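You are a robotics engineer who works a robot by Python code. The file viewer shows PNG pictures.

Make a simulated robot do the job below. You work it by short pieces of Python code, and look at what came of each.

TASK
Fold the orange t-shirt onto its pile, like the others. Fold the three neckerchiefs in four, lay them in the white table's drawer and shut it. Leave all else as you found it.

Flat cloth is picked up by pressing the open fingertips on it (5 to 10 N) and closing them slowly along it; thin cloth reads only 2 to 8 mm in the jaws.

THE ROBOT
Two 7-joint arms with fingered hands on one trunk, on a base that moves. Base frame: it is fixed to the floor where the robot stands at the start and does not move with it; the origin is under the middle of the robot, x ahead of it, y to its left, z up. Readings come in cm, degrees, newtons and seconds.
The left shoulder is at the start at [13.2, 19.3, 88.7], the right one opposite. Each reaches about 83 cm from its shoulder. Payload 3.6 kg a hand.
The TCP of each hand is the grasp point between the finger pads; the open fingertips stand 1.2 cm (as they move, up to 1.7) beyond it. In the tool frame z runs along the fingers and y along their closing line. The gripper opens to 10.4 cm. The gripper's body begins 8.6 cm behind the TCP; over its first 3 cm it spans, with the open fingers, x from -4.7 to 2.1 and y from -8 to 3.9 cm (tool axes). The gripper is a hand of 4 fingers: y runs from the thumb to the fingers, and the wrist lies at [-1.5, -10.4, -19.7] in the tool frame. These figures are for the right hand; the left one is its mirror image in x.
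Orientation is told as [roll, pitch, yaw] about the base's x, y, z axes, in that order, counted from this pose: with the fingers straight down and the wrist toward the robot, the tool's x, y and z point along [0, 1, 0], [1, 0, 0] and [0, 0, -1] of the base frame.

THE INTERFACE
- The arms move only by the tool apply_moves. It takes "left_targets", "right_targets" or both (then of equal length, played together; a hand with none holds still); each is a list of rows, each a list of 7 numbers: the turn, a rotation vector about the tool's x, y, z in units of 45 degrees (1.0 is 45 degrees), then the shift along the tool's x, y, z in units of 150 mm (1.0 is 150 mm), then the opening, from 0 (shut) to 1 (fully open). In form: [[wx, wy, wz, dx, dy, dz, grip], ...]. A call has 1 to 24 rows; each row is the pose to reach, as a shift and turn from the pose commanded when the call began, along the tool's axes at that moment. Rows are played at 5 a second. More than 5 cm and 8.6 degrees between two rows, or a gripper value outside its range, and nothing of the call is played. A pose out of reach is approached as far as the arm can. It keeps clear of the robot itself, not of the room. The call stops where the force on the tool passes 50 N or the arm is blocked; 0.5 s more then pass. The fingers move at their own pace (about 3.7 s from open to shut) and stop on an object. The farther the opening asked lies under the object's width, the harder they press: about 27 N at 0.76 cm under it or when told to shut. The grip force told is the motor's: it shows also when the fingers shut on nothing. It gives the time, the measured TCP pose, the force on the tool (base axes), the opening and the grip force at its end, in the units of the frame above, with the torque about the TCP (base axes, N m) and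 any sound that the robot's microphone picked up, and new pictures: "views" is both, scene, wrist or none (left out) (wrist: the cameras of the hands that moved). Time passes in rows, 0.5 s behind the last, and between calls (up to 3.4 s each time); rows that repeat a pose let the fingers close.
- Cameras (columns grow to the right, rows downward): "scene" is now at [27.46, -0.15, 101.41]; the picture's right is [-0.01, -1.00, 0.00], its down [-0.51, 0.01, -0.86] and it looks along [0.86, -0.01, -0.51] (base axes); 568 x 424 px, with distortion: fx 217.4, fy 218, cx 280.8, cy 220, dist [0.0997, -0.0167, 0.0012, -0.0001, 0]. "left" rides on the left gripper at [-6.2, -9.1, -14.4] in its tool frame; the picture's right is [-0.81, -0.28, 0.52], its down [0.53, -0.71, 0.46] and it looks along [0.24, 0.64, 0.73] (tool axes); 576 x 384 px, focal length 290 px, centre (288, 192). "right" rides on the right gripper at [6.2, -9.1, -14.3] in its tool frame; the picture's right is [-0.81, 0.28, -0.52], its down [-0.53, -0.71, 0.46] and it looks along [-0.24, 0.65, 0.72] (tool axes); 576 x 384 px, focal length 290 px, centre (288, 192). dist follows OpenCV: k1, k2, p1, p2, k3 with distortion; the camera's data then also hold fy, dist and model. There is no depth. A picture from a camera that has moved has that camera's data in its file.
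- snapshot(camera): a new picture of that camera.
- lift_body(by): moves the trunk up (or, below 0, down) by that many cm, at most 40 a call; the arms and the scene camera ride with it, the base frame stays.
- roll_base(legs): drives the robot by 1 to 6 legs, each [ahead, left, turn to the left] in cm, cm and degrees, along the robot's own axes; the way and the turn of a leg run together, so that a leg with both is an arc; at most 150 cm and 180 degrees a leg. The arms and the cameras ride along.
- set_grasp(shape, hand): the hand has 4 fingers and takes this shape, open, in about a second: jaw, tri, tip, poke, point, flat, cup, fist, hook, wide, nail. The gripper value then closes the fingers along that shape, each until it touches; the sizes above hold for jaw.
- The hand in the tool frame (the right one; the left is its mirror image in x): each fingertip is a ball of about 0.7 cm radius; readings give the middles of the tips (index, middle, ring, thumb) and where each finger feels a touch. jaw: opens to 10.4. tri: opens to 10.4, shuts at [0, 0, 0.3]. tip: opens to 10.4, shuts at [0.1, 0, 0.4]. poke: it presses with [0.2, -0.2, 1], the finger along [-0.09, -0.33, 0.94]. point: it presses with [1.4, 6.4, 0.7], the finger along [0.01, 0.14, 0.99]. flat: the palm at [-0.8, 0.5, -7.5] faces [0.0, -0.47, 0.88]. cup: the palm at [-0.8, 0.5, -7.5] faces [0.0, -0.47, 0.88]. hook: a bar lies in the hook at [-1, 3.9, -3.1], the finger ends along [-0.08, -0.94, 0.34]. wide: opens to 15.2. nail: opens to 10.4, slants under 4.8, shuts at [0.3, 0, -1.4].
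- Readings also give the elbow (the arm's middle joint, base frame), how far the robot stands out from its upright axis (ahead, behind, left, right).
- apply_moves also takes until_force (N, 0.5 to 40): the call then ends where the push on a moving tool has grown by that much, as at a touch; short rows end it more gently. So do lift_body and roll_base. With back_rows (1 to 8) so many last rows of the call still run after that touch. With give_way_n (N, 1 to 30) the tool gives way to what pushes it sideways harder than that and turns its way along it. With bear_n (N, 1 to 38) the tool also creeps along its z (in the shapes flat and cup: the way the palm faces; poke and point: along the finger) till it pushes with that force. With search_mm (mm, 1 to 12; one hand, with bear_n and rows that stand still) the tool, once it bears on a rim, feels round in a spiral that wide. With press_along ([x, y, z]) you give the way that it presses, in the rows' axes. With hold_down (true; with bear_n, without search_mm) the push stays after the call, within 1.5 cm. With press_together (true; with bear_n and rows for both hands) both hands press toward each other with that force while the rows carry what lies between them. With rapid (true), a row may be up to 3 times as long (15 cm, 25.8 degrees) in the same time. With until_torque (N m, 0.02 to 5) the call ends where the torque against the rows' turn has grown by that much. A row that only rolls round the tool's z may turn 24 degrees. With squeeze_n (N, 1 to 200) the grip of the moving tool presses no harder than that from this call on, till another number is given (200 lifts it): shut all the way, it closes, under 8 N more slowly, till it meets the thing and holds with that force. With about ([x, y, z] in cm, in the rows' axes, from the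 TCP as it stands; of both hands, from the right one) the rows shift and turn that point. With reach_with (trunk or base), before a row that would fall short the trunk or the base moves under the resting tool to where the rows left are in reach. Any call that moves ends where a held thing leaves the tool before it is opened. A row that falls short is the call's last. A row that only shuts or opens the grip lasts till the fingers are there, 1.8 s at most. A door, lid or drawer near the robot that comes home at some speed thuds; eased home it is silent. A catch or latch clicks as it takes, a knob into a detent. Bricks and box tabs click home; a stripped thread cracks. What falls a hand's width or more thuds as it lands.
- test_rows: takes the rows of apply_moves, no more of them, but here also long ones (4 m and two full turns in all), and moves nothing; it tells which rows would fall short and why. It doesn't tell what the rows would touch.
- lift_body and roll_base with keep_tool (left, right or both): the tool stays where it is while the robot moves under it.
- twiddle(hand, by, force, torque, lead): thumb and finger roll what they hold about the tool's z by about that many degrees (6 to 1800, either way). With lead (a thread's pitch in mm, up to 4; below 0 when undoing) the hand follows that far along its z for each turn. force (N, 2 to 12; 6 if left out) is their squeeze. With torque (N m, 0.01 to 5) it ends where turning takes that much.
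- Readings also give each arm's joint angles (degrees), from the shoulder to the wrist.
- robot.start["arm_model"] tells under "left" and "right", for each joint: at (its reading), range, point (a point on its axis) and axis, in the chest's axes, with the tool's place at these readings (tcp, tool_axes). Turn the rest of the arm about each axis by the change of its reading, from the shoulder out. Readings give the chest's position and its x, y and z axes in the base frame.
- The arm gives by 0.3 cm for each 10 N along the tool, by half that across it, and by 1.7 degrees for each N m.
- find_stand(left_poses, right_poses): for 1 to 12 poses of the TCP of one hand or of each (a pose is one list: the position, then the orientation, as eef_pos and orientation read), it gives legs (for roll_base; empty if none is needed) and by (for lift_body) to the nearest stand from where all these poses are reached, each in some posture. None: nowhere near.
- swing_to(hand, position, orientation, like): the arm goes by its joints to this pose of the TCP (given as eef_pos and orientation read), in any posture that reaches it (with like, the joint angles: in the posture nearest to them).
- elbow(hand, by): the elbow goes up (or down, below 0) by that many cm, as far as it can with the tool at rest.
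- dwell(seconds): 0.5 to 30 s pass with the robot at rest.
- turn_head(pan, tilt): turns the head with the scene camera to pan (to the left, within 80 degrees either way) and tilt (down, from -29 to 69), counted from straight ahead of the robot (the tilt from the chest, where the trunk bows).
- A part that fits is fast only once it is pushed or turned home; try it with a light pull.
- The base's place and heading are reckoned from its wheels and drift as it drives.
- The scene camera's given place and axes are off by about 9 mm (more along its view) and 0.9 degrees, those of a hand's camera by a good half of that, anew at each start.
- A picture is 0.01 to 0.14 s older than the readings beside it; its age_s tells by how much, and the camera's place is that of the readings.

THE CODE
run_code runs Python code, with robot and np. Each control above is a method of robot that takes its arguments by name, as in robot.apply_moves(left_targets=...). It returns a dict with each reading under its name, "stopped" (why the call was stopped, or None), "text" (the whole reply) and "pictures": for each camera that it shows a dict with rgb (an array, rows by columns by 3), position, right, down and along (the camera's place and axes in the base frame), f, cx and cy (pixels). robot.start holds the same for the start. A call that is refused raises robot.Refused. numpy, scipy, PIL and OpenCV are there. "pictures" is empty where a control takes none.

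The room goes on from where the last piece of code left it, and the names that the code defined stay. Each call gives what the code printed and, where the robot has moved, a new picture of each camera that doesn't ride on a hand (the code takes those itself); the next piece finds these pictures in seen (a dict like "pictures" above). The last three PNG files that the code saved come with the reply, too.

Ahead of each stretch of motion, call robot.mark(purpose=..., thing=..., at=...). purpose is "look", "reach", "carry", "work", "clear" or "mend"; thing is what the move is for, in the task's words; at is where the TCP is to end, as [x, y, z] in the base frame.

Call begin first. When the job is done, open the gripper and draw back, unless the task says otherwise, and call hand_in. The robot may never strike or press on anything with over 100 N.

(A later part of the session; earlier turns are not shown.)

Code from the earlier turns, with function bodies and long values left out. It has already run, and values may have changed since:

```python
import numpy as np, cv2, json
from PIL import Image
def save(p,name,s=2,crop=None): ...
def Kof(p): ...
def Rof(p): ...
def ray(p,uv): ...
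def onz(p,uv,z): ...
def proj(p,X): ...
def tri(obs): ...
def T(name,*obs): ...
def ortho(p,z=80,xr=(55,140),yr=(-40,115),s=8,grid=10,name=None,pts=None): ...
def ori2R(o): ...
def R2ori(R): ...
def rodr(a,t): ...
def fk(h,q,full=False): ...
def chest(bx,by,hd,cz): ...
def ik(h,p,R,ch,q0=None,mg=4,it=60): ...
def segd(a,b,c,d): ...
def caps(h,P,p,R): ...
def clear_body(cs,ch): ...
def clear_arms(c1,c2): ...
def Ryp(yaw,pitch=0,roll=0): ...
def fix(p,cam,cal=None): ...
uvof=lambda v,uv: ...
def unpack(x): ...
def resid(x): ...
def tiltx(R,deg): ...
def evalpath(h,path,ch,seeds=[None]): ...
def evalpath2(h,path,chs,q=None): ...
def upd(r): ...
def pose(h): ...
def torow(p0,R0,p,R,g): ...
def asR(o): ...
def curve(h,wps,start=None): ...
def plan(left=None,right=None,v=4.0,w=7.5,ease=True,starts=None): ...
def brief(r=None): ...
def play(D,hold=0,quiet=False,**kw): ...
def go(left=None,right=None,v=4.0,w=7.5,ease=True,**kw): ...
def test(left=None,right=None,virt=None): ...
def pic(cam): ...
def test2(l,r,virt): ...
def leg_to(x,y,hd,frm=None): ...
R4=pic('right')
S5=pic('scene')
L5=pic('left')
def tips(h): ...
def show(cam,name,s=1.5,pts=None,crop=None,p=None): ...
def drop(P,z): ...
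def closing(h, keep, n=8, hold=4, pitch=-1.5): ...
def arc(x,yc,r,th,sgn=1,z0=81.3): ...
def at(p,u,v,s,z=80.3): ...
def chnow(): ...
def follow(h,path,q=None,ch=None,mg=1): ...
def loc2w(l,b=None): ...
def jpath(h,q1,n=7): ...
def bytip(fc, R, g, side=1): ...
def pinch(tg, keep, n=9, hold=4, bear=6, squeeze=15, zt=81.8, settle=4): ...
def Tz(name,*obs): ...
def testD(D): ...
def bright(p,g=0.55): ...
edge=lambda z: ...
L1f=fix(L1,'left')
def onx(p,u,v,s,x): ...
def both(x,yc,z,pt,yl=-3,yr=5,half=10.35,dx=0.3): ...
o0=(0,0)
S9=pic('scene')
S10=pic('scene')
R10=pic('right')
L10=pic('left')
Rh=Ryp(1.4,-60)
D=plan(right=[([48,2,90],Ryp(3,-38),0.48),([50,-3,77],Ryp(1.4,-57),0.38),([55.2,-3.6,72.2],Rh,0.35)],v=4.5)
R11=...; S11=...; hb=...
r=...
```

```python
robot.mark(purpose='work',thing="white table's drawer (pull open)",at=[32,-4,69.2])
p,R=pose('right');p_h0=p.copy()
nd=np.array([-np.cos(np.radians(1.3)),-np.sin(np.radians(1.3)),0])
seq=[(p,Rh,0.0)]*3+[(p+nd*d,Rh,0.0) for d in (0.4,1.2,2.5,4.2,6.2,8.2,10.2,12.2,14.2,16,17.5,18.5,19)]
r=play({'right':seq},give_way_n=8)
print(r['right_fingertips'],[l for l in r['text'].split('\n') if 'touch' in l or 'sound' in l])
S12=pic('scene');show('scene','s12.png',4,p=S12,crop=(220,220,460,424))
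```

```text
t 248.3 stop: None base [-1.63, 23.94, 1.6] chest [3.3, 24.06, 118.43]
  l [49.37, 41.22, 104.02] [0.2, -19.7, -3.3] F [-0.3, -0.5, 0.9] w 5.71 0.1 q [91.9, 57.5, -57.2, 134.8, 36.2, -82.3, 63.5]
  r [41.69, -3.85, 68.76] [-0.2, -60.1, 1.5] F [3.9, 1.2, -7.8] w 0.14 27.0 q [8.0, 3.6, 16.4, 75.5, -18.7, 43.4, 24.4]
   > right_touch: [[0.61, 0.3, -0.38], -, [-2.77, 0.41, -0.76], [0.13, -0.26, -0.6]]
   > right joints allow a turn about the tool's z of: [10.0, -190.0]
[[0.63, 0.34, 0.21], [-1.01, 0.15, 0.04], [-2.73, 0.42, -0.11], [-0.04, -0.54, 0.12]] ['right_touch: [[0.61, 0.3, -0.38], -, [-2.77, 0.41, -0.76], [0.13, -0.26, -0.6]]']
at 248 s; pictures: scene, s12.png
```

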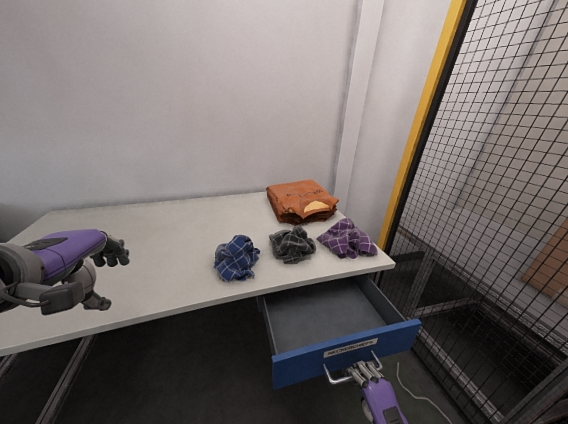

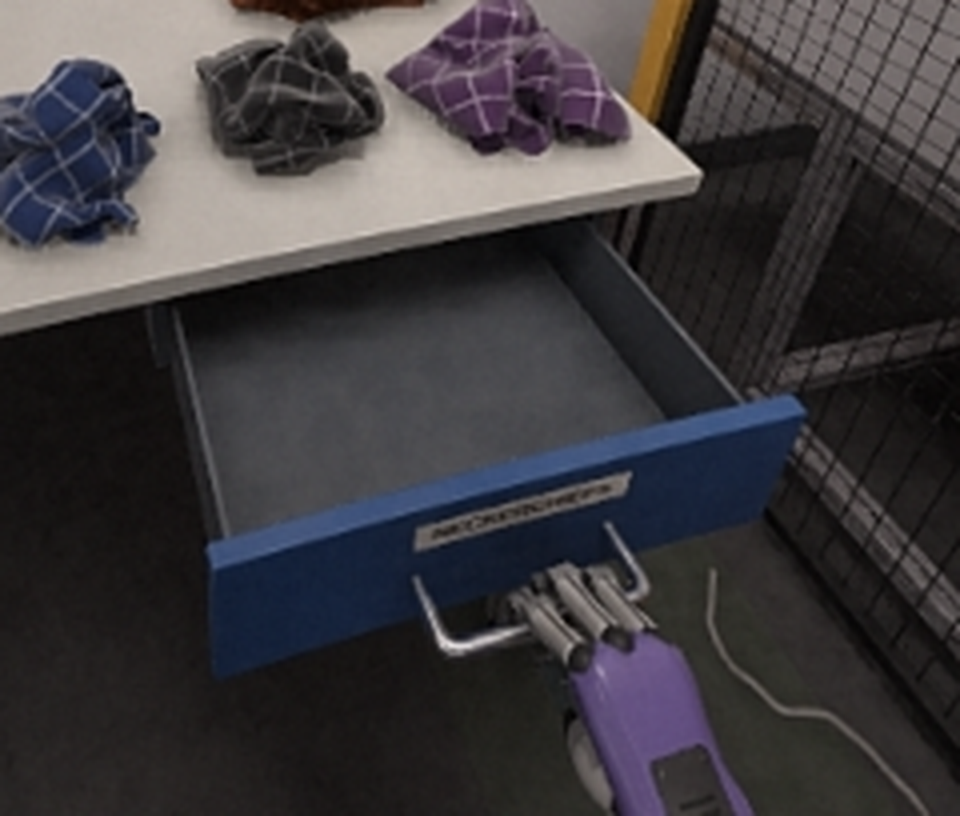

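```python
p,R=pose('right')
print([at(S12,u/1+880,v+880,4,66).round(1) for u,v in[(530,232),(665,415)]])
seq=[(p+nd*d+np.array([0,0,-0.15]),R,0.0) for d in np.arange(1,19,1.0)]
r=play({'right':seq},until_force=9)
print(r['right_fingertips'],[l for l in r['text'].split('\n') if 'touch' in l or 'sound' in l])
S13=pic('scene');show('scene','s13.png',4,p=S13,crop=(220,220,500,424))
```

```text
[array([ 73.2, -22.5,  66. ]), array([ 53.1, -22.6,  66. ])]
!! ended early; err 3.3207988410641485
t 255.3 stop: stopped in row 16 (right hand): the force on the tool changed by as much as was asked; the commanded pose now lies on the row's line, as far along as the tool got base [-1.63, 23.94, 1.6] chest [3.28, 24.07, 118.45]
  l [49.36, 41.22, 104.0] [0.2, -19.6, -3.4] F [-0.4, -0.7, 0.7] w 5.71 0.0 q [91.9, 57.5, -57.2, 134.8, 36.1, -82.2, 63.6]
  r [27.01, -4.12, 68.74] [-0.2, -60.6, 1.6] F [3.4, 0.9, -5.2] w 0.08 27.1 q [-12.5, 6.5, 12.6, 81.0, -4.4, 56.5, 16.0]
   > right_touch: [[0.77, 0.69, -1.17], -, [-2.84, 0.47, -0.91], [0.03, -0.25, -0.44]]
   > right joints allow a turn about the tool's z of: [30.0, -120.0]
   > stopped in row 16 (right hand): the force on the tool changed by as much as was asked; the commanded pose now lies on the row's line, as far along as the tool got
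[[0.67, 0.28, 0.34], [-1.01, 0.15, 0.04], [-2.66, 0.28, -0.14], [-0.05, -0.45, 0.09]] ['right_touch: [[0.77, 0.69, -1.17], -, [-2.84, 0.47, -0.91], [0.03, -0.25, -0.44]]']
at 255 s; pictures: scene, s13.png
```

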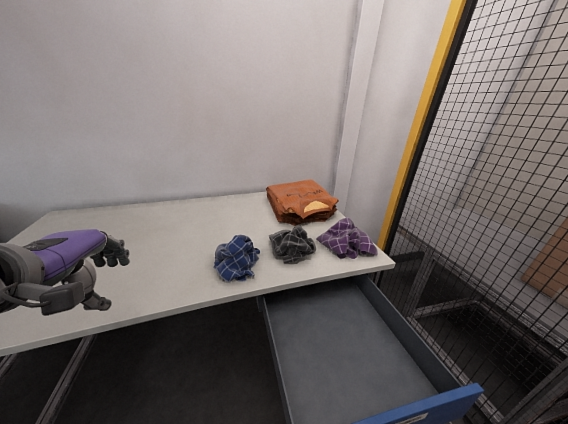

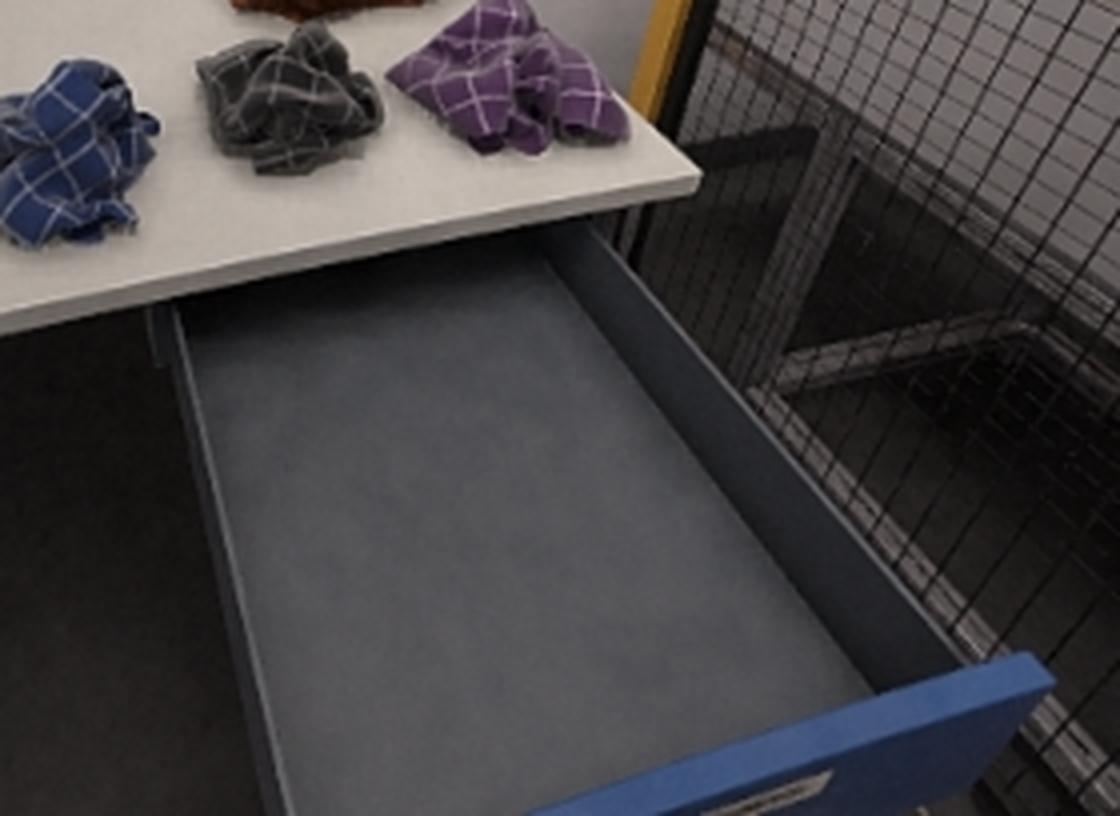

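```python
robot.mark(purpose='clear',thing="white table's drawer handle",at=[48,4,104])
p,R=pose('right');p_h1=p.copy()
print([at(S13,u+880,v+880,4,66).round(1) for u,v in[(545,258),(878,692)]],[at(S13,u+880,v+880,4,74.5).round(1) for u,v in[(178,315),(293,810),(590,225),(970,662)]])
r=play({'right':[(p,R,0.36)]*4},quiet=True,squeeze_n=15);print(r['right_width'],r['right_force'])
D=plan(right=[(p-R[:,2]*4.0,R,0.36),([24,-5.5,79],Ryp(2,-60),0.36),([32,-5,91],Ryp(3,-55),0.4),([49,3,104],Ryp(5,-30),0.45)],v=4.5)
if r['right_width']>2.6 and testD(D):
    play(D)
    R13=pic('right');show('right','r13.png',1.8,p=R13)
    show('scene','s14.png',2)
```

```text
[array([ 69.8, -22.2,  66. ]), array([ 34.8, -23.2,  66. ])] [array([64.1, 14.9, 74.5]), array([34.5, 14.3, 74.5]), array([ 65.4, -22.4,  74.5]), array([ 32.6, -23.3,  74.5])]
3.67 [1.0, 0.4, -0.3]
['right hand would fall short: row 8, 9, 10, 11, 12, 13 (row 8: joint 4 at its end (1 is at the shoulder); short by 0.8 cm and 1.0 degrees; another posture of the arm reaches the last pose; with reach_with the robot looks for a place from which the rows are in reach)']
at 258 s; pictures: scene
```

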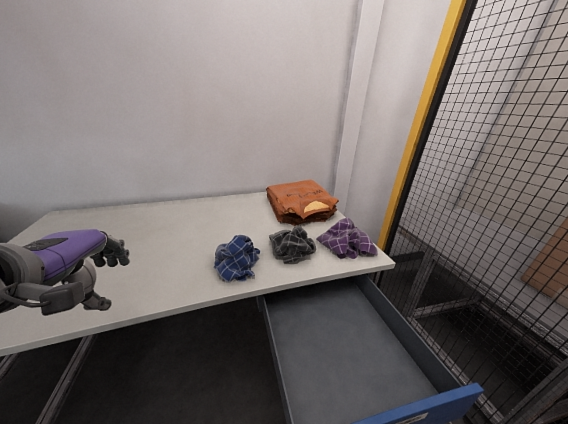

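```python
p,R=pose('right')
for W in ([(p-R[:,2]*3.5,R,0.36),([25,-6,78.5],Ryp(0,-55),0.36),([33,-7,85],Ryp(-3,-42),0.4),([46,-4,92],Ryp(-5,-32),0.43),([54,0,101],Ryp(-5,-28),0.45)],):
    follow('right',W)
    D=plan(right=W,v=4.5)
    if testD(D):
        play(D)
        R13=pic('right');show('right','r13.png',1.8,p=R13)
        break
```

```text
r [23.91 -4.17 70.5 ] [-19.   6.  14.  86.  -4.  58.  16.] e0.0 elb [-15.   0.  94.]
r [25.  -6.  78.5] [-31.   7.  18. 112.  -2.  37.  20.] e0.0 elb [-19.  -1.  99.]
r [33 -7 85] [-26.  17.  21. 135.   1.  -6.  26.] e0.0 elb [-16.  -6.  98.]
r [46 -4 92] [ 11.  32.   9. 138.   7. -56.  29.] e0.0 elb [  1. -12.  92.]
r [ 54   0 101] [ 48.  33.  -6. 130.  13. -82.  29.] e0.0 elb [ 18. -12.  94.]
['every row is in reach']
t 260.8 stop: None base [-1.63, 23.94, 1.6] chest [3.23, 24.1, 118.4]
  l [49.3, 41.24, 104.04] [0.2, -19.7, -3.4] F [-0.4, -0.5, 0.9] w 5.71 0.2 q [92.0, 57.4, -57.2, 134.8, 36.2, -82.3, 63.5]
  r [54.17, -0.11, 100.99] [-0.1, -27.6, -5.2] F [0.9, 1.1, 0.3] w 4.63 0.1 q [47.6, 22.7, -0.3, 129.8, 9.9, -84.9, 18.1]
   > right joints allow a turn about the tool's z of: [120.0, -240.0]
at 261 s; pictures: scene, r13.png
```

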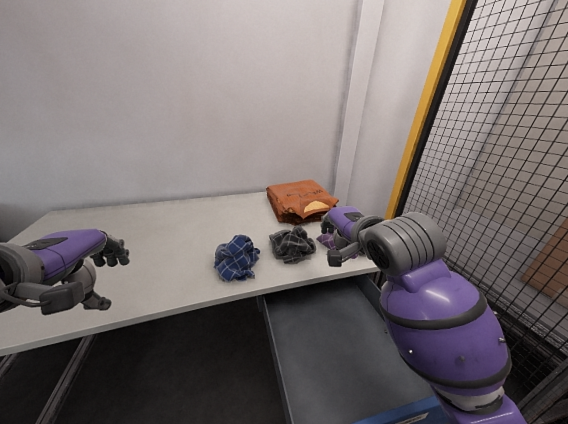

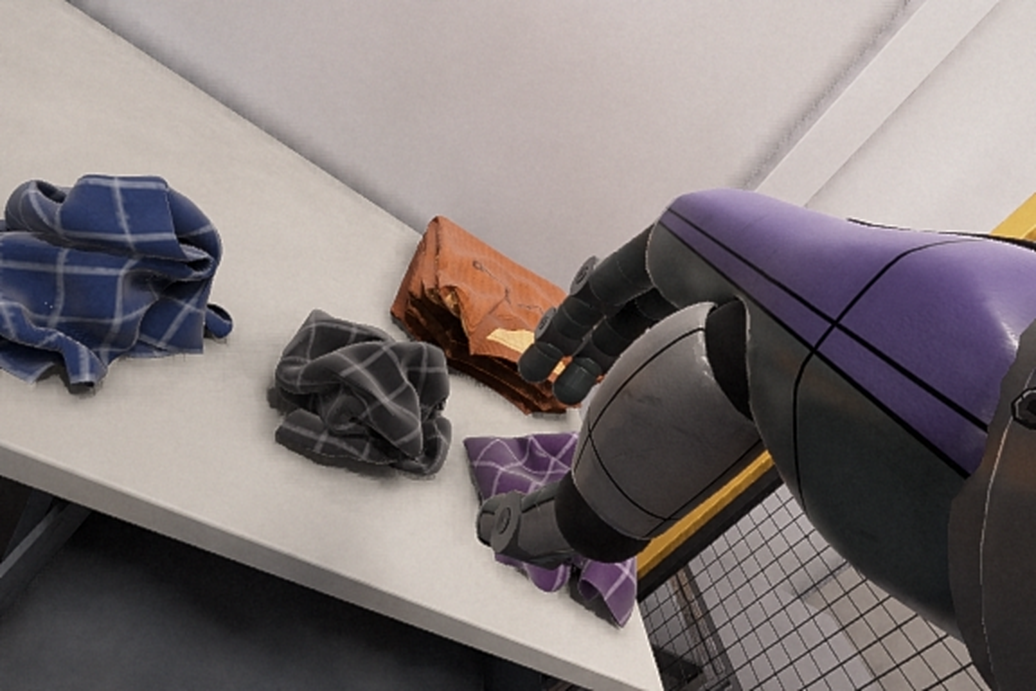

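```python
def zoom(p,X,half=11,size=620,g=1.0,pts=None):
    c=proj(p,[X])[0] if np.ndim(proj(p,[X]))>1 else proj(p,[X]);d=np.linalg.norm(np.array(X)-p['position']);hp=int(half/d*p['f']*1.05)
    x0,y0=int(c[0]-hp),int(c[1]-hp);s=size/(2*hp)
    im=np.array(Image.fromarray(p['rgb']).crop((x0,y0,x0+2*hp,y0+2*hp)).resize((size,size),Image.LANCZOS))
    im=(255*(im/255.)**g).astype(np.uint8)
    if pts is not None:
        for uv in np.atleast_2d(proj(p,pts)): cv2.circle(im,(int((uv[0]-x0+.5)*s),int((uv[1]-y0+.5)*s)),4,(0,255,0),1)
    return im,(p,s,(x0,y0))
ZZ={}
def multi(name,views,X,half=11,size=560,g=0.8,pts=None,cols=2):
    ims=[];ZZ.clear()
    for i,p in enumerate(views):
        im,info=zoom(p,X,half,size,g,pts);ims.append(im);ZZ[i]=(info,size,cols)
    while len(ims)%cols: ims.append(np.zeros_like(ims[0]))
    Image.fromarray(np.vstack([np.hstack(ims[i:i+cols]) for i in range(0,len(ims),cols)])).save(name)
def _ob(u,v):
    (_,size,cols)=ZZ[0];i=int(v//size)*cols+int(u//size);(p,s,o),_,_=ZZ[i];return p,u%size,v%size,s,o
def TM(name,*uv): return Tz(name,*[_ob(*x) for x in uv])
def AM(u,v,z=80.3):
    p,u,v,s,o=_ob(u,v);return onz(p,((u+.5)/s-.5+o[0],(v+.5)/s-.5+o[1]),z)
multi('m.png',[R13,R10,L10,S9],[77,21.5,84])
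```

```text
at 261 s; pictures: m.png
```

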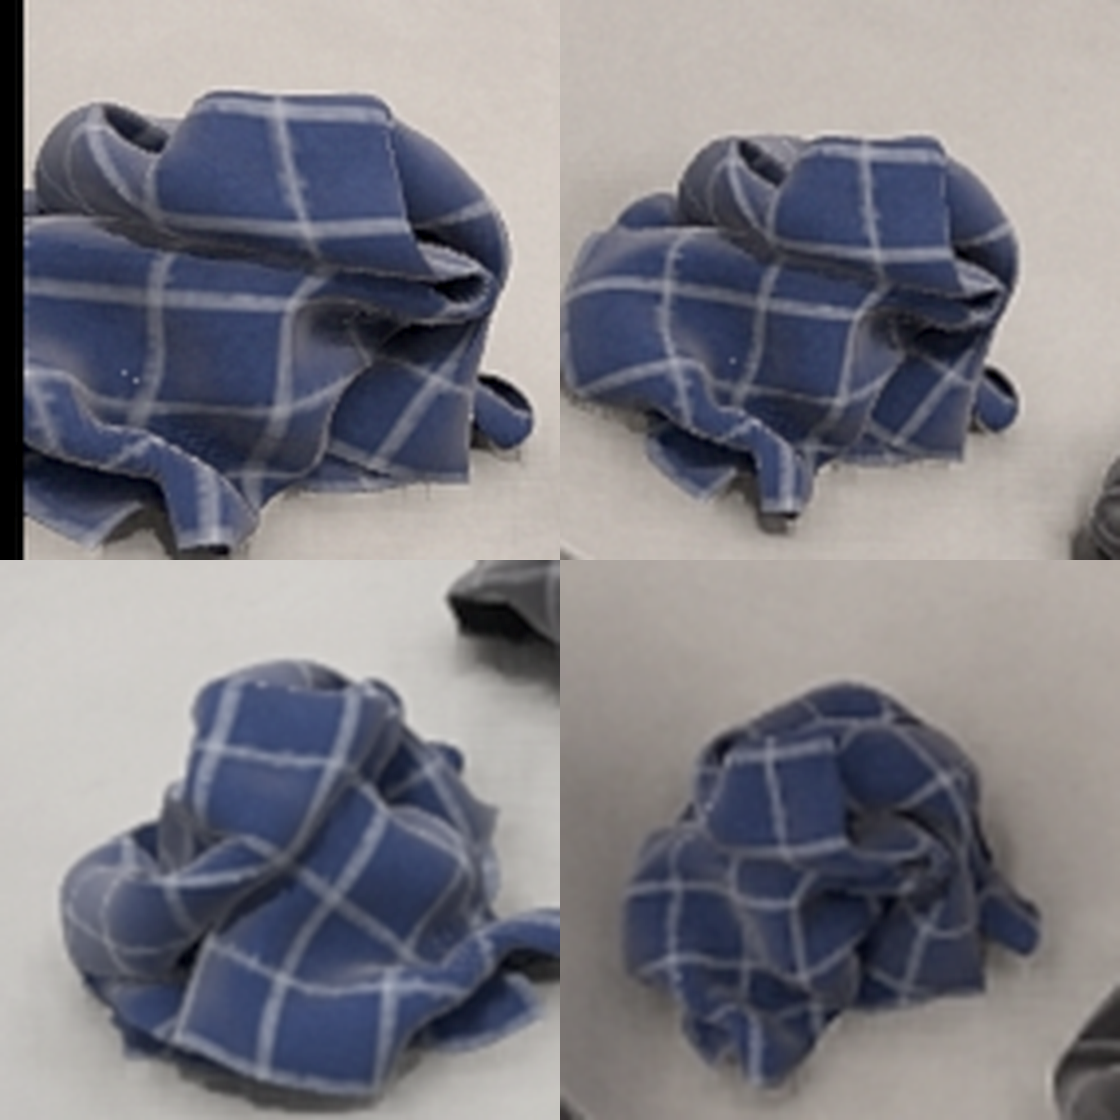

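```python
robot.mark(purpose='reach',thing='blue neckerchief',at=[70,24,82])
r=upd(robot.roll_base(legs=[leg_to(18,47,1.4)]));brief(r)
r=upd(robot.turn_head(pan=-8,tilt=32))
S15=pic('scene');R15=pic('right');L15=pic('left')
show('scene','s15.png',2,p=S15,pts=[[64,0,80],[63,45,80],[64.1,14.9,74.5],[34.5,14.3,74.5]]);show('right','r15.png',1.8,p=R15)
multi('m.png',[R15,L15,S15,L10],[75,22.5,82])
```

```text
t 263.7 stop: None base [17.39, 47.19, 1.7] chest [22.81, 47.36, 118.4]
  l [68.89, 64.47, 104.04] [0.2, -19.7, -3.4] F [-0.4, -0.4, 0.8] w 5.71 0.1 q [92.0, 57.5, -57.2, 134.8, 36.2, -82.3, 63.5]
  r [73.7, 23.07, 100.99] [-0.1, -27.8, -5.2] F [1.1, 0.5, 0.2] w 4.63 0.1 q [47.4, 22.7, -0.2, 129.9, 9.9, -84.6, 18.0]
at 265 s; pictures: scene, s15.png, r15.png, m.png
```

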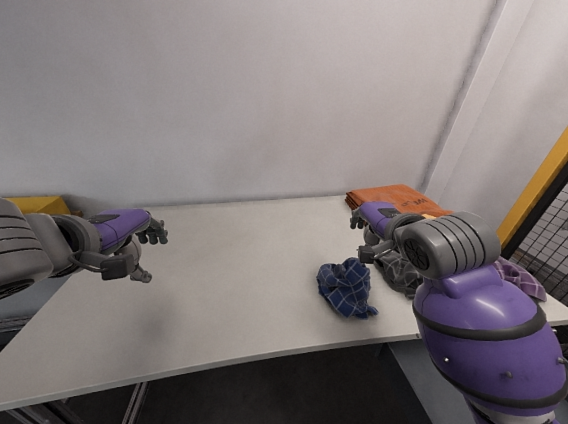

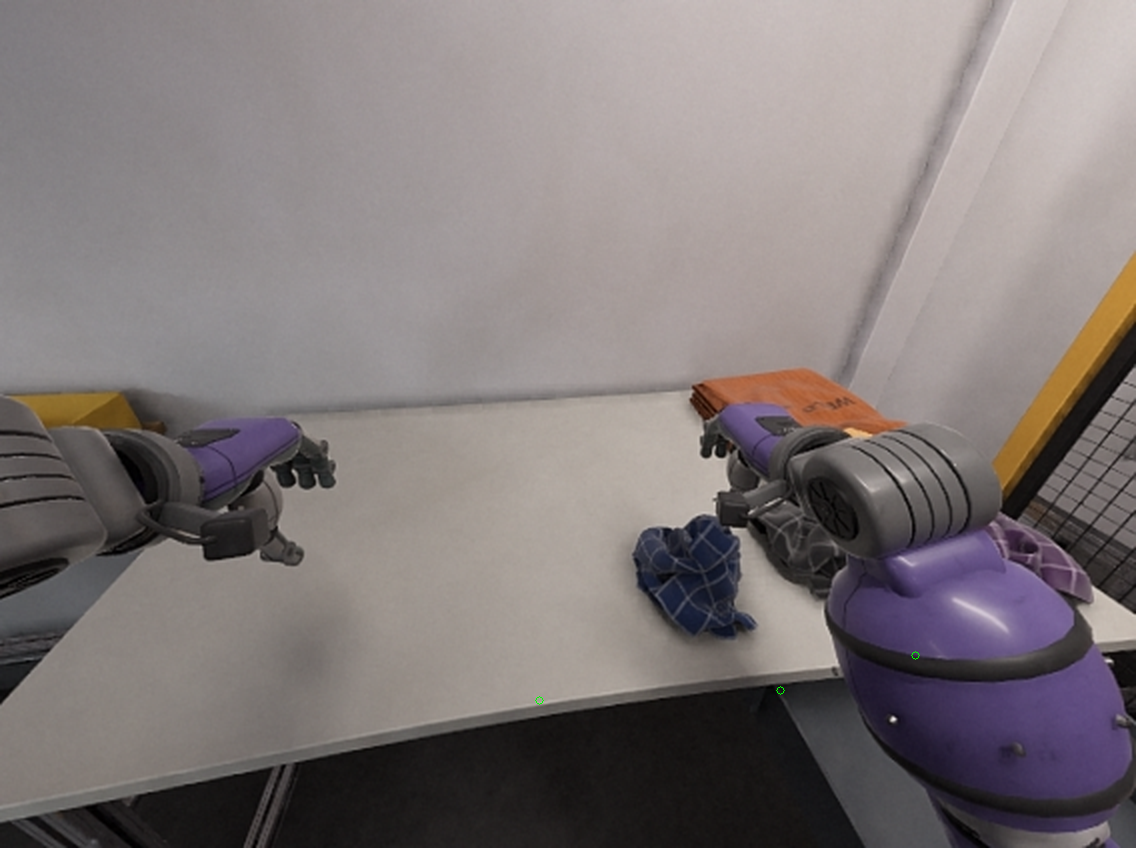

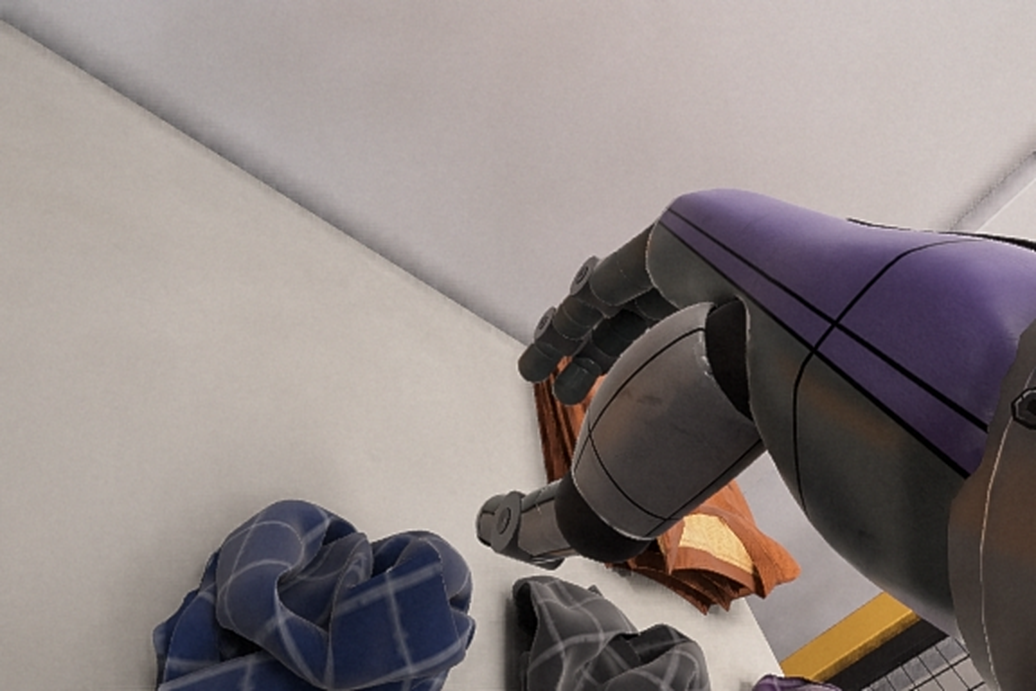

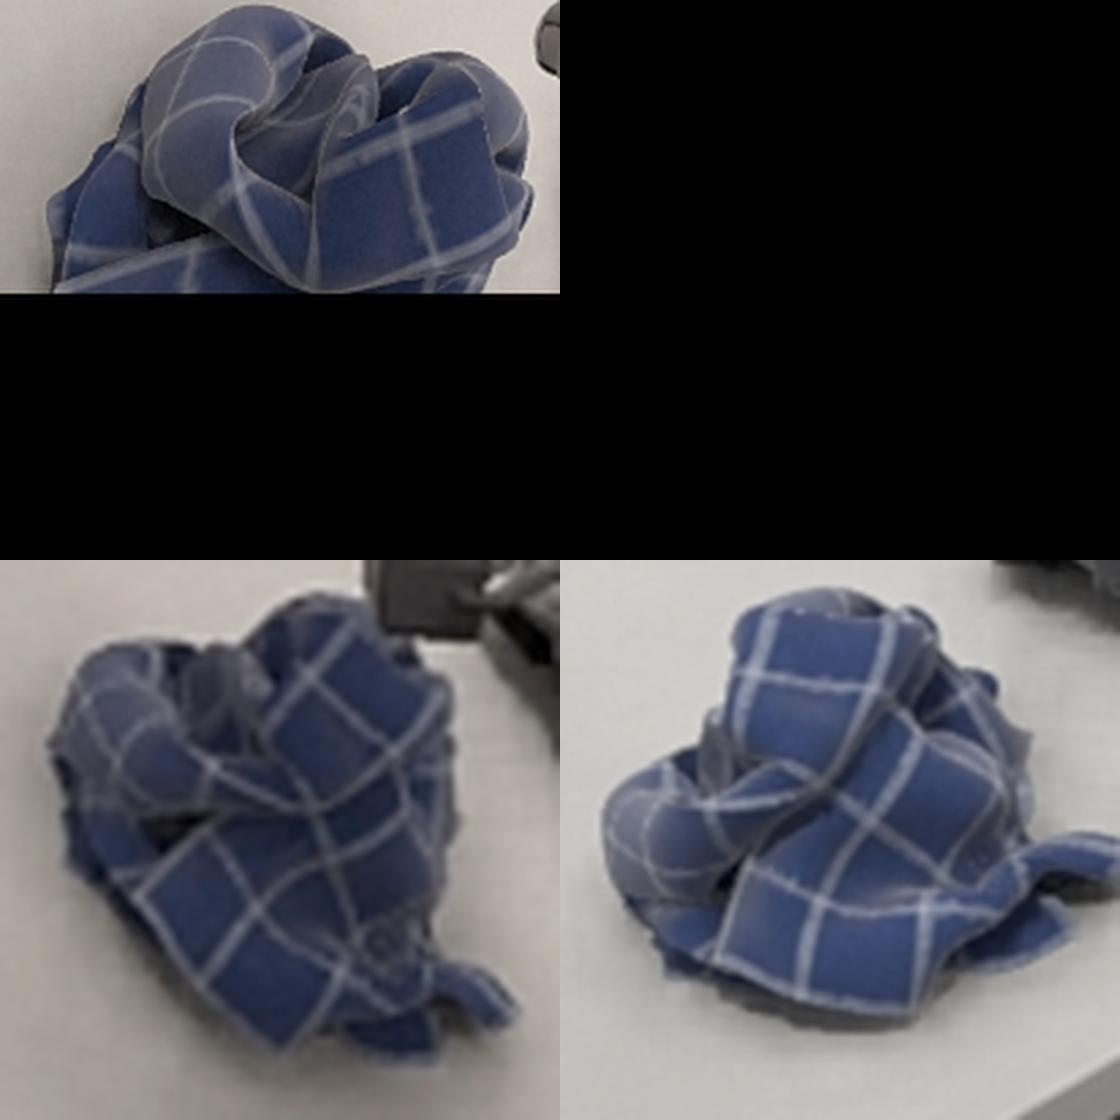

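```python
multi('m.png',[R13,R10,L10,S15,S9,R15],[71,23,81.5],half=7.5,size=480,cols=3,g=0.7)
```

```text
at 265 s; pictures: m.png
```

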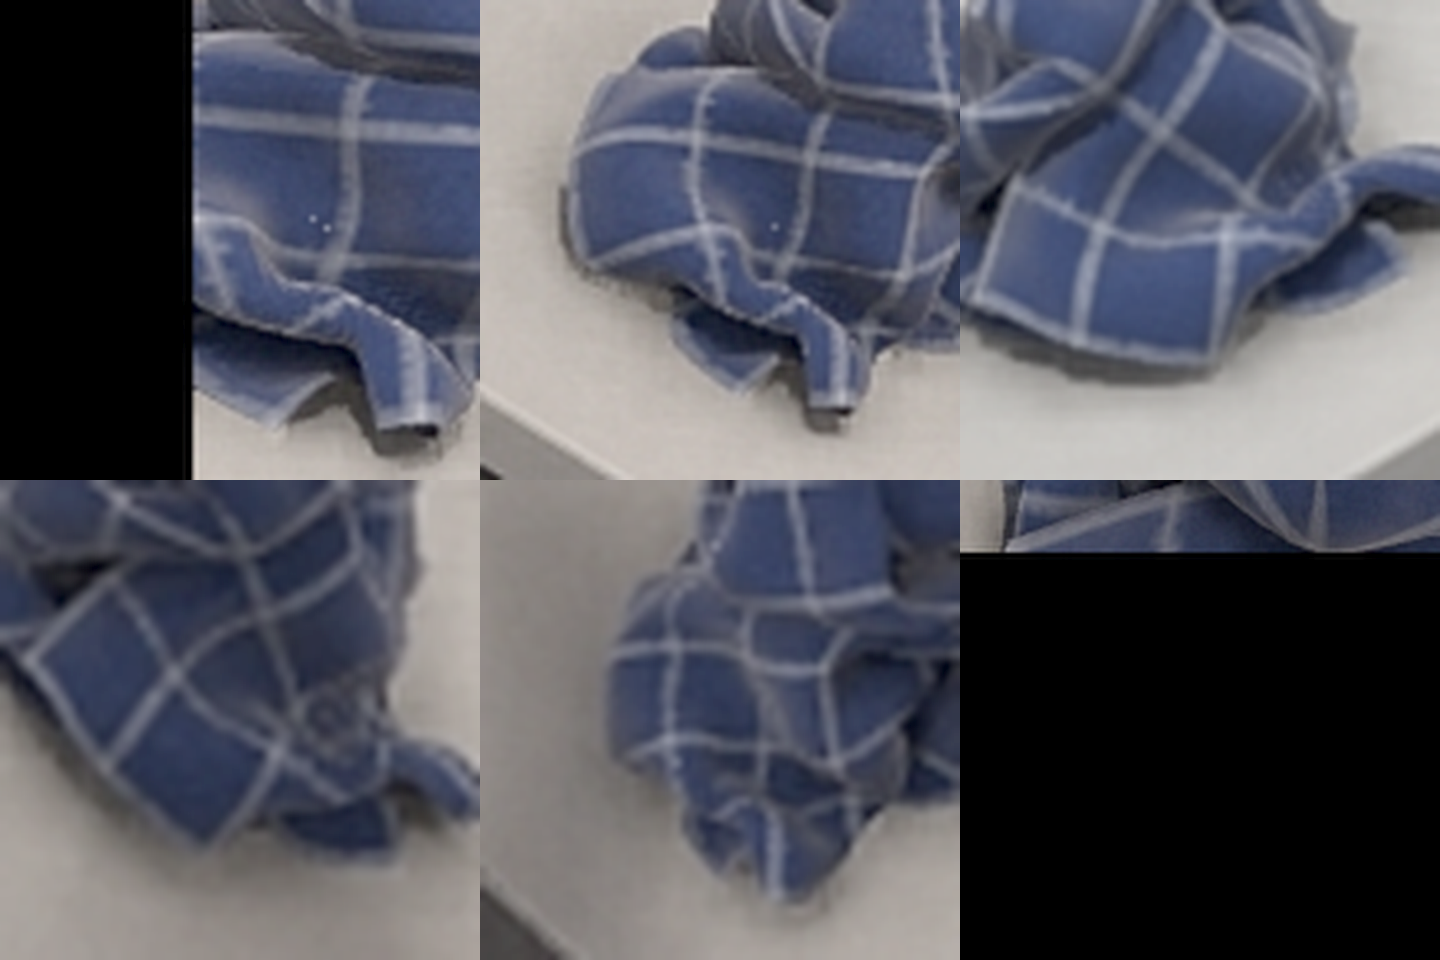

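```python
c1=TM('corner',(277,425),(740,390),(1405,270))
TM('corner S15',(277,425),(390,860))
TM('right edge top',(335,372),(778,357),(1372,226))
TM('left edge end',(675,332),(1272,306))
TM('roll tip',(410,422),(830,405))
TM('roll mid',(340,295),(798,300),(1335,182))
TM('fold tip',(585,263),(1215,360))
print(AM(390,860,80.4),AM(277,425,80.4),AM(740,390,80.4),AM(1405,270,80.4))
TM('roll cross',(205,225),(705,230),(1228,225))
```

```text
corner [67.97 19.84 79.91] [0.05 0.08 0.08]
corner S15 [68.02 19.88 79.72] [0.12 0.12]
right edge top [69.13 19.67 80.75] [0.14 0.05 0.1 ]
left edge end [69.4  22.57 79.35] [0.23 0.23]
roll tip [68.48 17.65 81.  ] [0.07 0.07]
roll mid [69.25 20.09 82.76] [0.14 0.07 0.16]
fold tip [67.91 25.07 80.74] [0.09 0.09]
[67.46 20.3  80.4 ] [67.53 19.59 80.4 ] [67.58 19.79 80.4 ] [67.41 20.08 80.4 ]
roll cross [69.19 22.93 83.18] [0.09 0.13 0.07]
at 265 s; pictures: none, as the robot has not moved
```

```python
multi('m.png',[R13,R10,L10,S15,S9,R15],[78,22,87],half=7.5,size=480,cols=3,g=0.7)
```

```text
at 265 s; pictures: m.png
```

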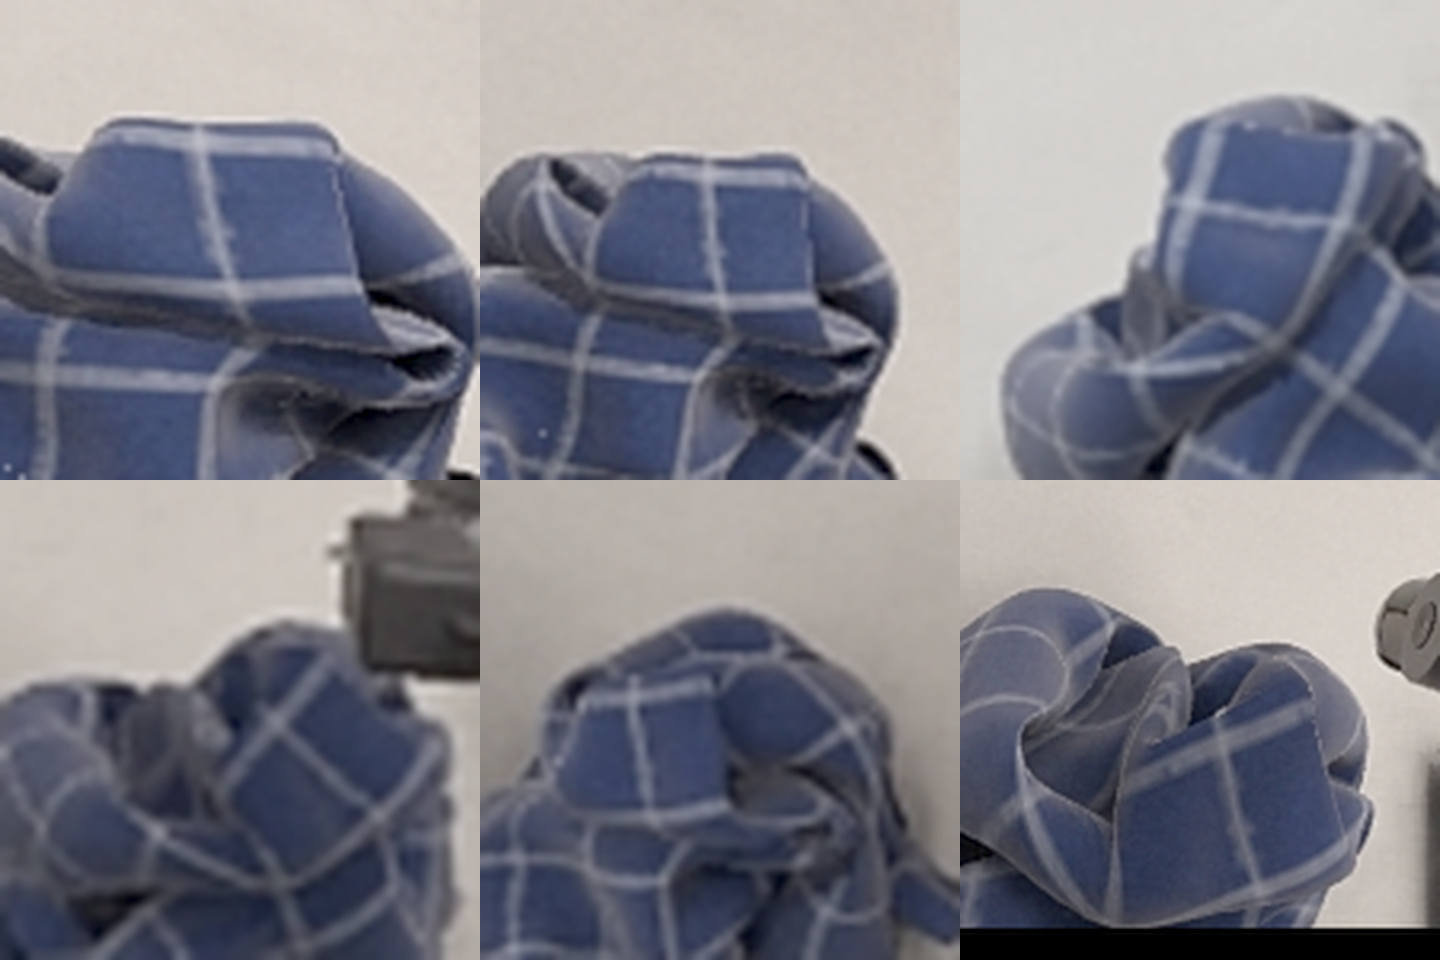

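```python
a=TM('cross top',(198,138),(708,172),(1195,208),(280,725),(1220,738))
b=TM('top line right',(335,147),(805,182),(1215,122),(330,660),(1310,712))
c=TM('low line right',(362,285),(812,298),(1365,135),(1340,855))
d=TM('cross low',(232,288),(718,298),(1345,228),(1258,893))
print(np.linalg.norm(a-d),np.linalg.norm(a-b),np.linalg.norm(b-c))
TM('far corner?',(310,122),(1295,670))
names=[k for k,v in globals().items() if isinstance(v,dict) and 'rgb' in v]
for k in names:
    p=globals()[k]
    try:
        uv=np.ravel(proj(p,[[78,22,87]]));d=np.array([78,22,87])-p['position']
        if 0<uv[0]<p['rgb'].shape[1] and 0<uv[1]<p['rgb'].shape[0] and d@np.array(p['along'])>0: print(k,np.round(p['position']),uv.round())
    except Exception as e: pass
```

```text
cross top [75.25 22.69 90.17] [0.26 0.18 0.21 0.15 0.09]
top line right [76.66 20.69 90.99] [0.33 0.17 0.22 0.14 0.37]
low line right [74.4  18.37 89.38] [0.31 0.13 0.15 0.42]
cross low [73.2  20.24 88.37] [0.24 0.13 0.19 0.18]
3.6612377260669664 2.5874848609237886 3.6125405025390305
far corner? [77.08 21.38 91.29] [0.08 0.08]
S1 [ 19.  -0. 125.] [210. 173.]
L1 [ 43.  19. 122.] [324. 151.]
S2 [ 17.   6. 126.] [375. 200.]
S0 [ 27.  -0. 101.] [180. 161.]
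L0 [43. 19. 97.] [223.  19.]
S3 [ 16.   0. 122.] [188.  31.]
R4 [ 66.  46. 123.] [315. 345.]
S5 [ 54.  53. 120.] [315. 215.]
L5 [ 80.  40. 117.] [496. 164.]
S7 [ 61.  -9. 130.] [110. 338.]
S1f [ 18.  -1. 125.] [206. 171.]
L1f [ 44.  19. 123.] [325. 152.]
S0f [ 27.  -1. 101.] [176. 158.]
S8 [ 58.  -4. 127.] [254. 205.]
S3f [ 16.  -1. 122.] [184.  28.]
L0f [44. 19. 98.] [224.  20.]
S2f [ 17.   5. 126.] [370. 198.]
S9 [ 58.  -4. 127.] [254. 205.]
S10 [ 16.  21. 131.] [235. 244.]
R10 [ 35.  11. 114.] [184. 143.]
L10 [ 36.  36. 115.] [422. 130.]
S11 [ 16.  21. 131.] [235. 244.]
R11 [38.  2. 71.] [136.  20.]
S12 [ 16.  21. 131.] [235. 244.]
S13 [ 16.  21. 131.] [235. 244.]
R13 [ 40.   8. 109.] [ 73. 122.]
S15 [ 36.  46. 131.] [347. 269.]
R15 [ 59.  31. 109.] [210. 320.]
at 265 s; pictures: none, as the robot has not moved
```

```python
multi('m.png',[L5,S5,R4,L1f],[77,22,86],half=11,size=600,cols=2,g=0.7)
```

```text
at 265 s; pictures: m.png
```

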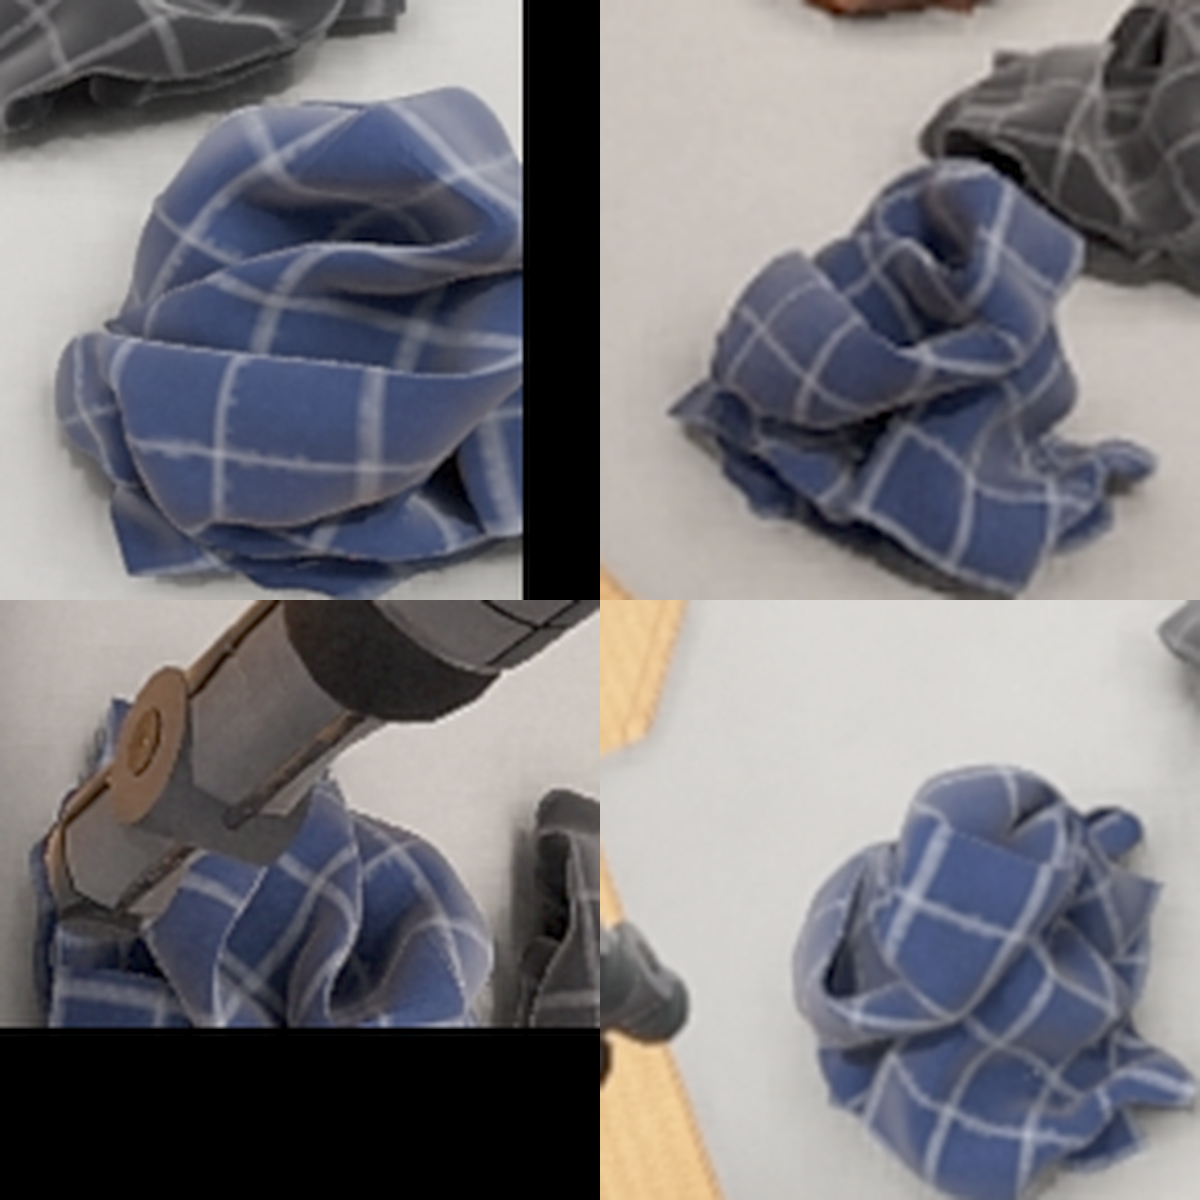

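```python
Rg=Ryp(30,-8)
G=np.array([76.2,21.8,88.7])
follow('right',[(G,Rg),([77,24,105],Ryp(25,-25)),([78,32,125],Ryp(15,-55)),([78,40,143],Ryp(15,-75))])
D=plan(right=[(G+[-0.6,-0.3,4.5],Rg,0.42),(G,Rg,0.4)],v=3,w=9)
r=play(D,quiet=True)
r=play({'right':[(G,Rg,0.4*max(0,1-(i+1)/6)) for i in range(10)]},squeeze_n=15)
print(r['right_fingertips'])
R16=pic('right');show('right','r16.png',1.8,p=R16)
```

```text
r [76.2 21.8 88.7] [ 53.  35.  -5.  97.  53. -75. -18.] e0.0 elb [39. 11. 95.]
r [ 77  24 105] [ 61.  35.   1. 111.  52. -78.  -4.] e0.0 elb [42. 11. 98.]
r [ 78  32 125] [ 77.  24.  -6. 123.  26. -74.  15.] e0.0 elb [ 49.  17. 101.]
r [ 78  40 143] [ 99.  11. -16. 112.  10. -66.  20.] e0.0 elb [ 55.  24. 111.]
Traceback (most recent call last):
  File "code110", line 5, in <module>
    r=play(D,quiet=True)
  File "code12", line 53, in play
    r=upd(robot.apply_moves(**a,**kw))
          ~~~~~~~~~~~~~~~~~^^^^^^^^^^
Refused: row 2 steps farther than a row can; nothing moved
at 265 s; pictures: scene
```

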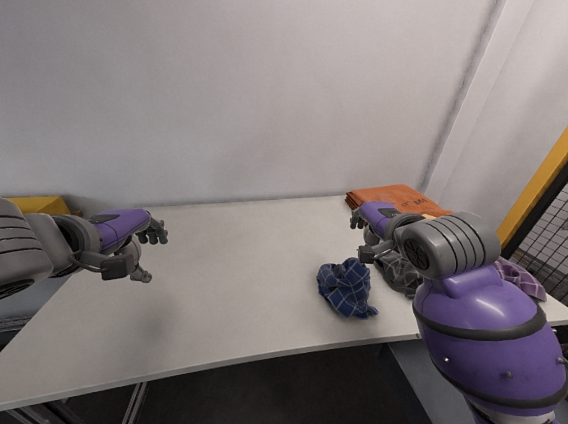

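```python
D=plan(right=[(G+[-0.6,-0.3,4.5],Rg,0.42),(G,Rg,0.4)],v=3)
D['right']+=[(G,Rg,0.4*max(0,1-(i+1)/6)) for i in range(10)]
r=play(D,squeeze_n=15)
print(r['right_fingertips'])
R16=pic('right');show('right','r16.png',1.8,p=R16)
```

```text
t 269.4 stop: None base [17.41, 47.21, 1.7] chest [22.81, 47.36, 118.4]
  l [68.9, 64.45, 104.05] [0.2, -19.7, -3.4] F [-0.3, -0.5, 0.8] w 5.71 0.2 q [92.0, 57.5, -57.2, 134.8, 36.2, -82.3, 63.5]
  r [76.2, 21.8, 88.73] [0.2, -8.0, 30.1] F [0.2, 0.5, 0.0] w 0.84 15.1 q [52.7, 32.0, -2.1, 96.6, 50.9, -77.4, -19.9]
   > left_mean force: [-0.31, -0.42, 0.78]
   > right_mean force: [0.37, 0.53, -0.01]
   > right joints allow a turn about the tool's z of: [220.0, -150.0]
[[0.54, 1.05, 0.32], [-0.99, 1.05, 0.29], [-2.65, 0.69, 0.16], [0.05, -0.27, 0.04]]
at 270 s; pictures: scene, r16.png
```

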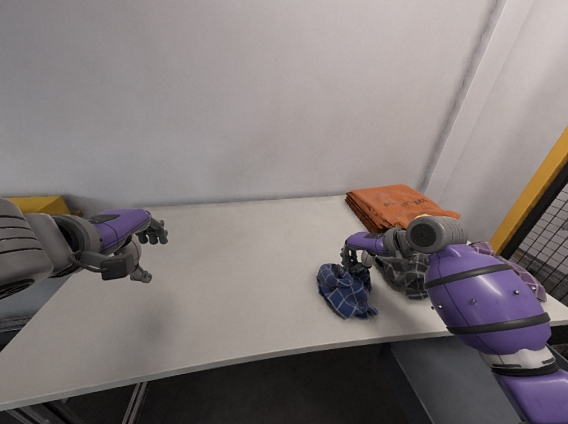

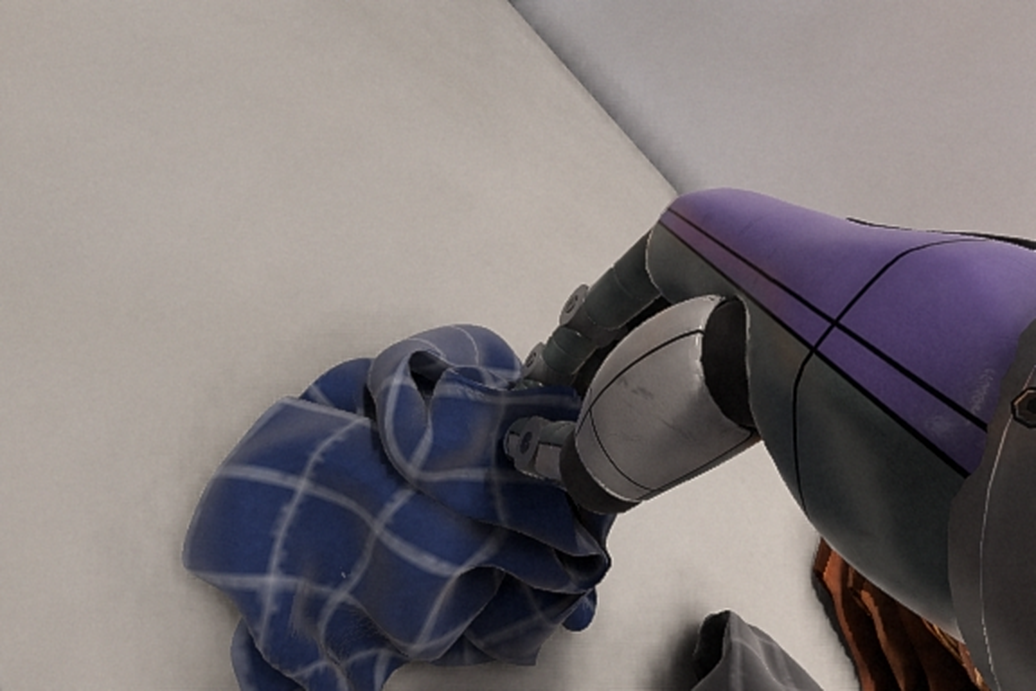

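```python
robot.mark(purpose='work',thing='blue neckerchief (lift to let it hang open)',at=[80,40,138])
D=plan(right=[(G+[0.3,0.5,6],Ryp(30,-10),0),([78,26,108],Ryp(25,-25),0),([79.5,34,125],Ryp(15,-45),0),([80,40,138],Ryp(10,-60),0)],v=3.5)
if testD(D):
    r=play(D,hold=2)
    S17=pic('scene');L17=pic('left');R17=pic('right')
    show('scene','s17.png',2,p=S17);show('left','l17.png',1.8,p=L17);show('right','r17.png',1.8,p=R17)
```

```text
['every row is in reach']
t 273.6 stop: None base [17.41, 47.21, 1.7] chest [22.84, 47.34, 118.31]
  l [68.91, 64.44, 104.06] [0.2, -19.7, -3.4] F [-0.5, -0.7, 0.9] w 5.71 0.1 q [92.2, 57.4, -57.1, 134.9, 36.4, -82.4, 63.5]
  r [79.92, 40.15, 137.96] [-0.4, -60.2, 10.2] F [0.8, 0.0, -0.6] w 0.81 15.0 q [102.9, 11.7, -20.9, 108.3, 10.0, -80.3, 23.2]
   > left_mean force: [-0.53, -0.66, 0.84]
   > right_mean force: [0.79, -0.09, -0.33]
   > right joints allow a turn about the tool's z of: [100.0, -200.0]
at 274 s; pictures: scene, s17.png, l17.png, r17.png
```

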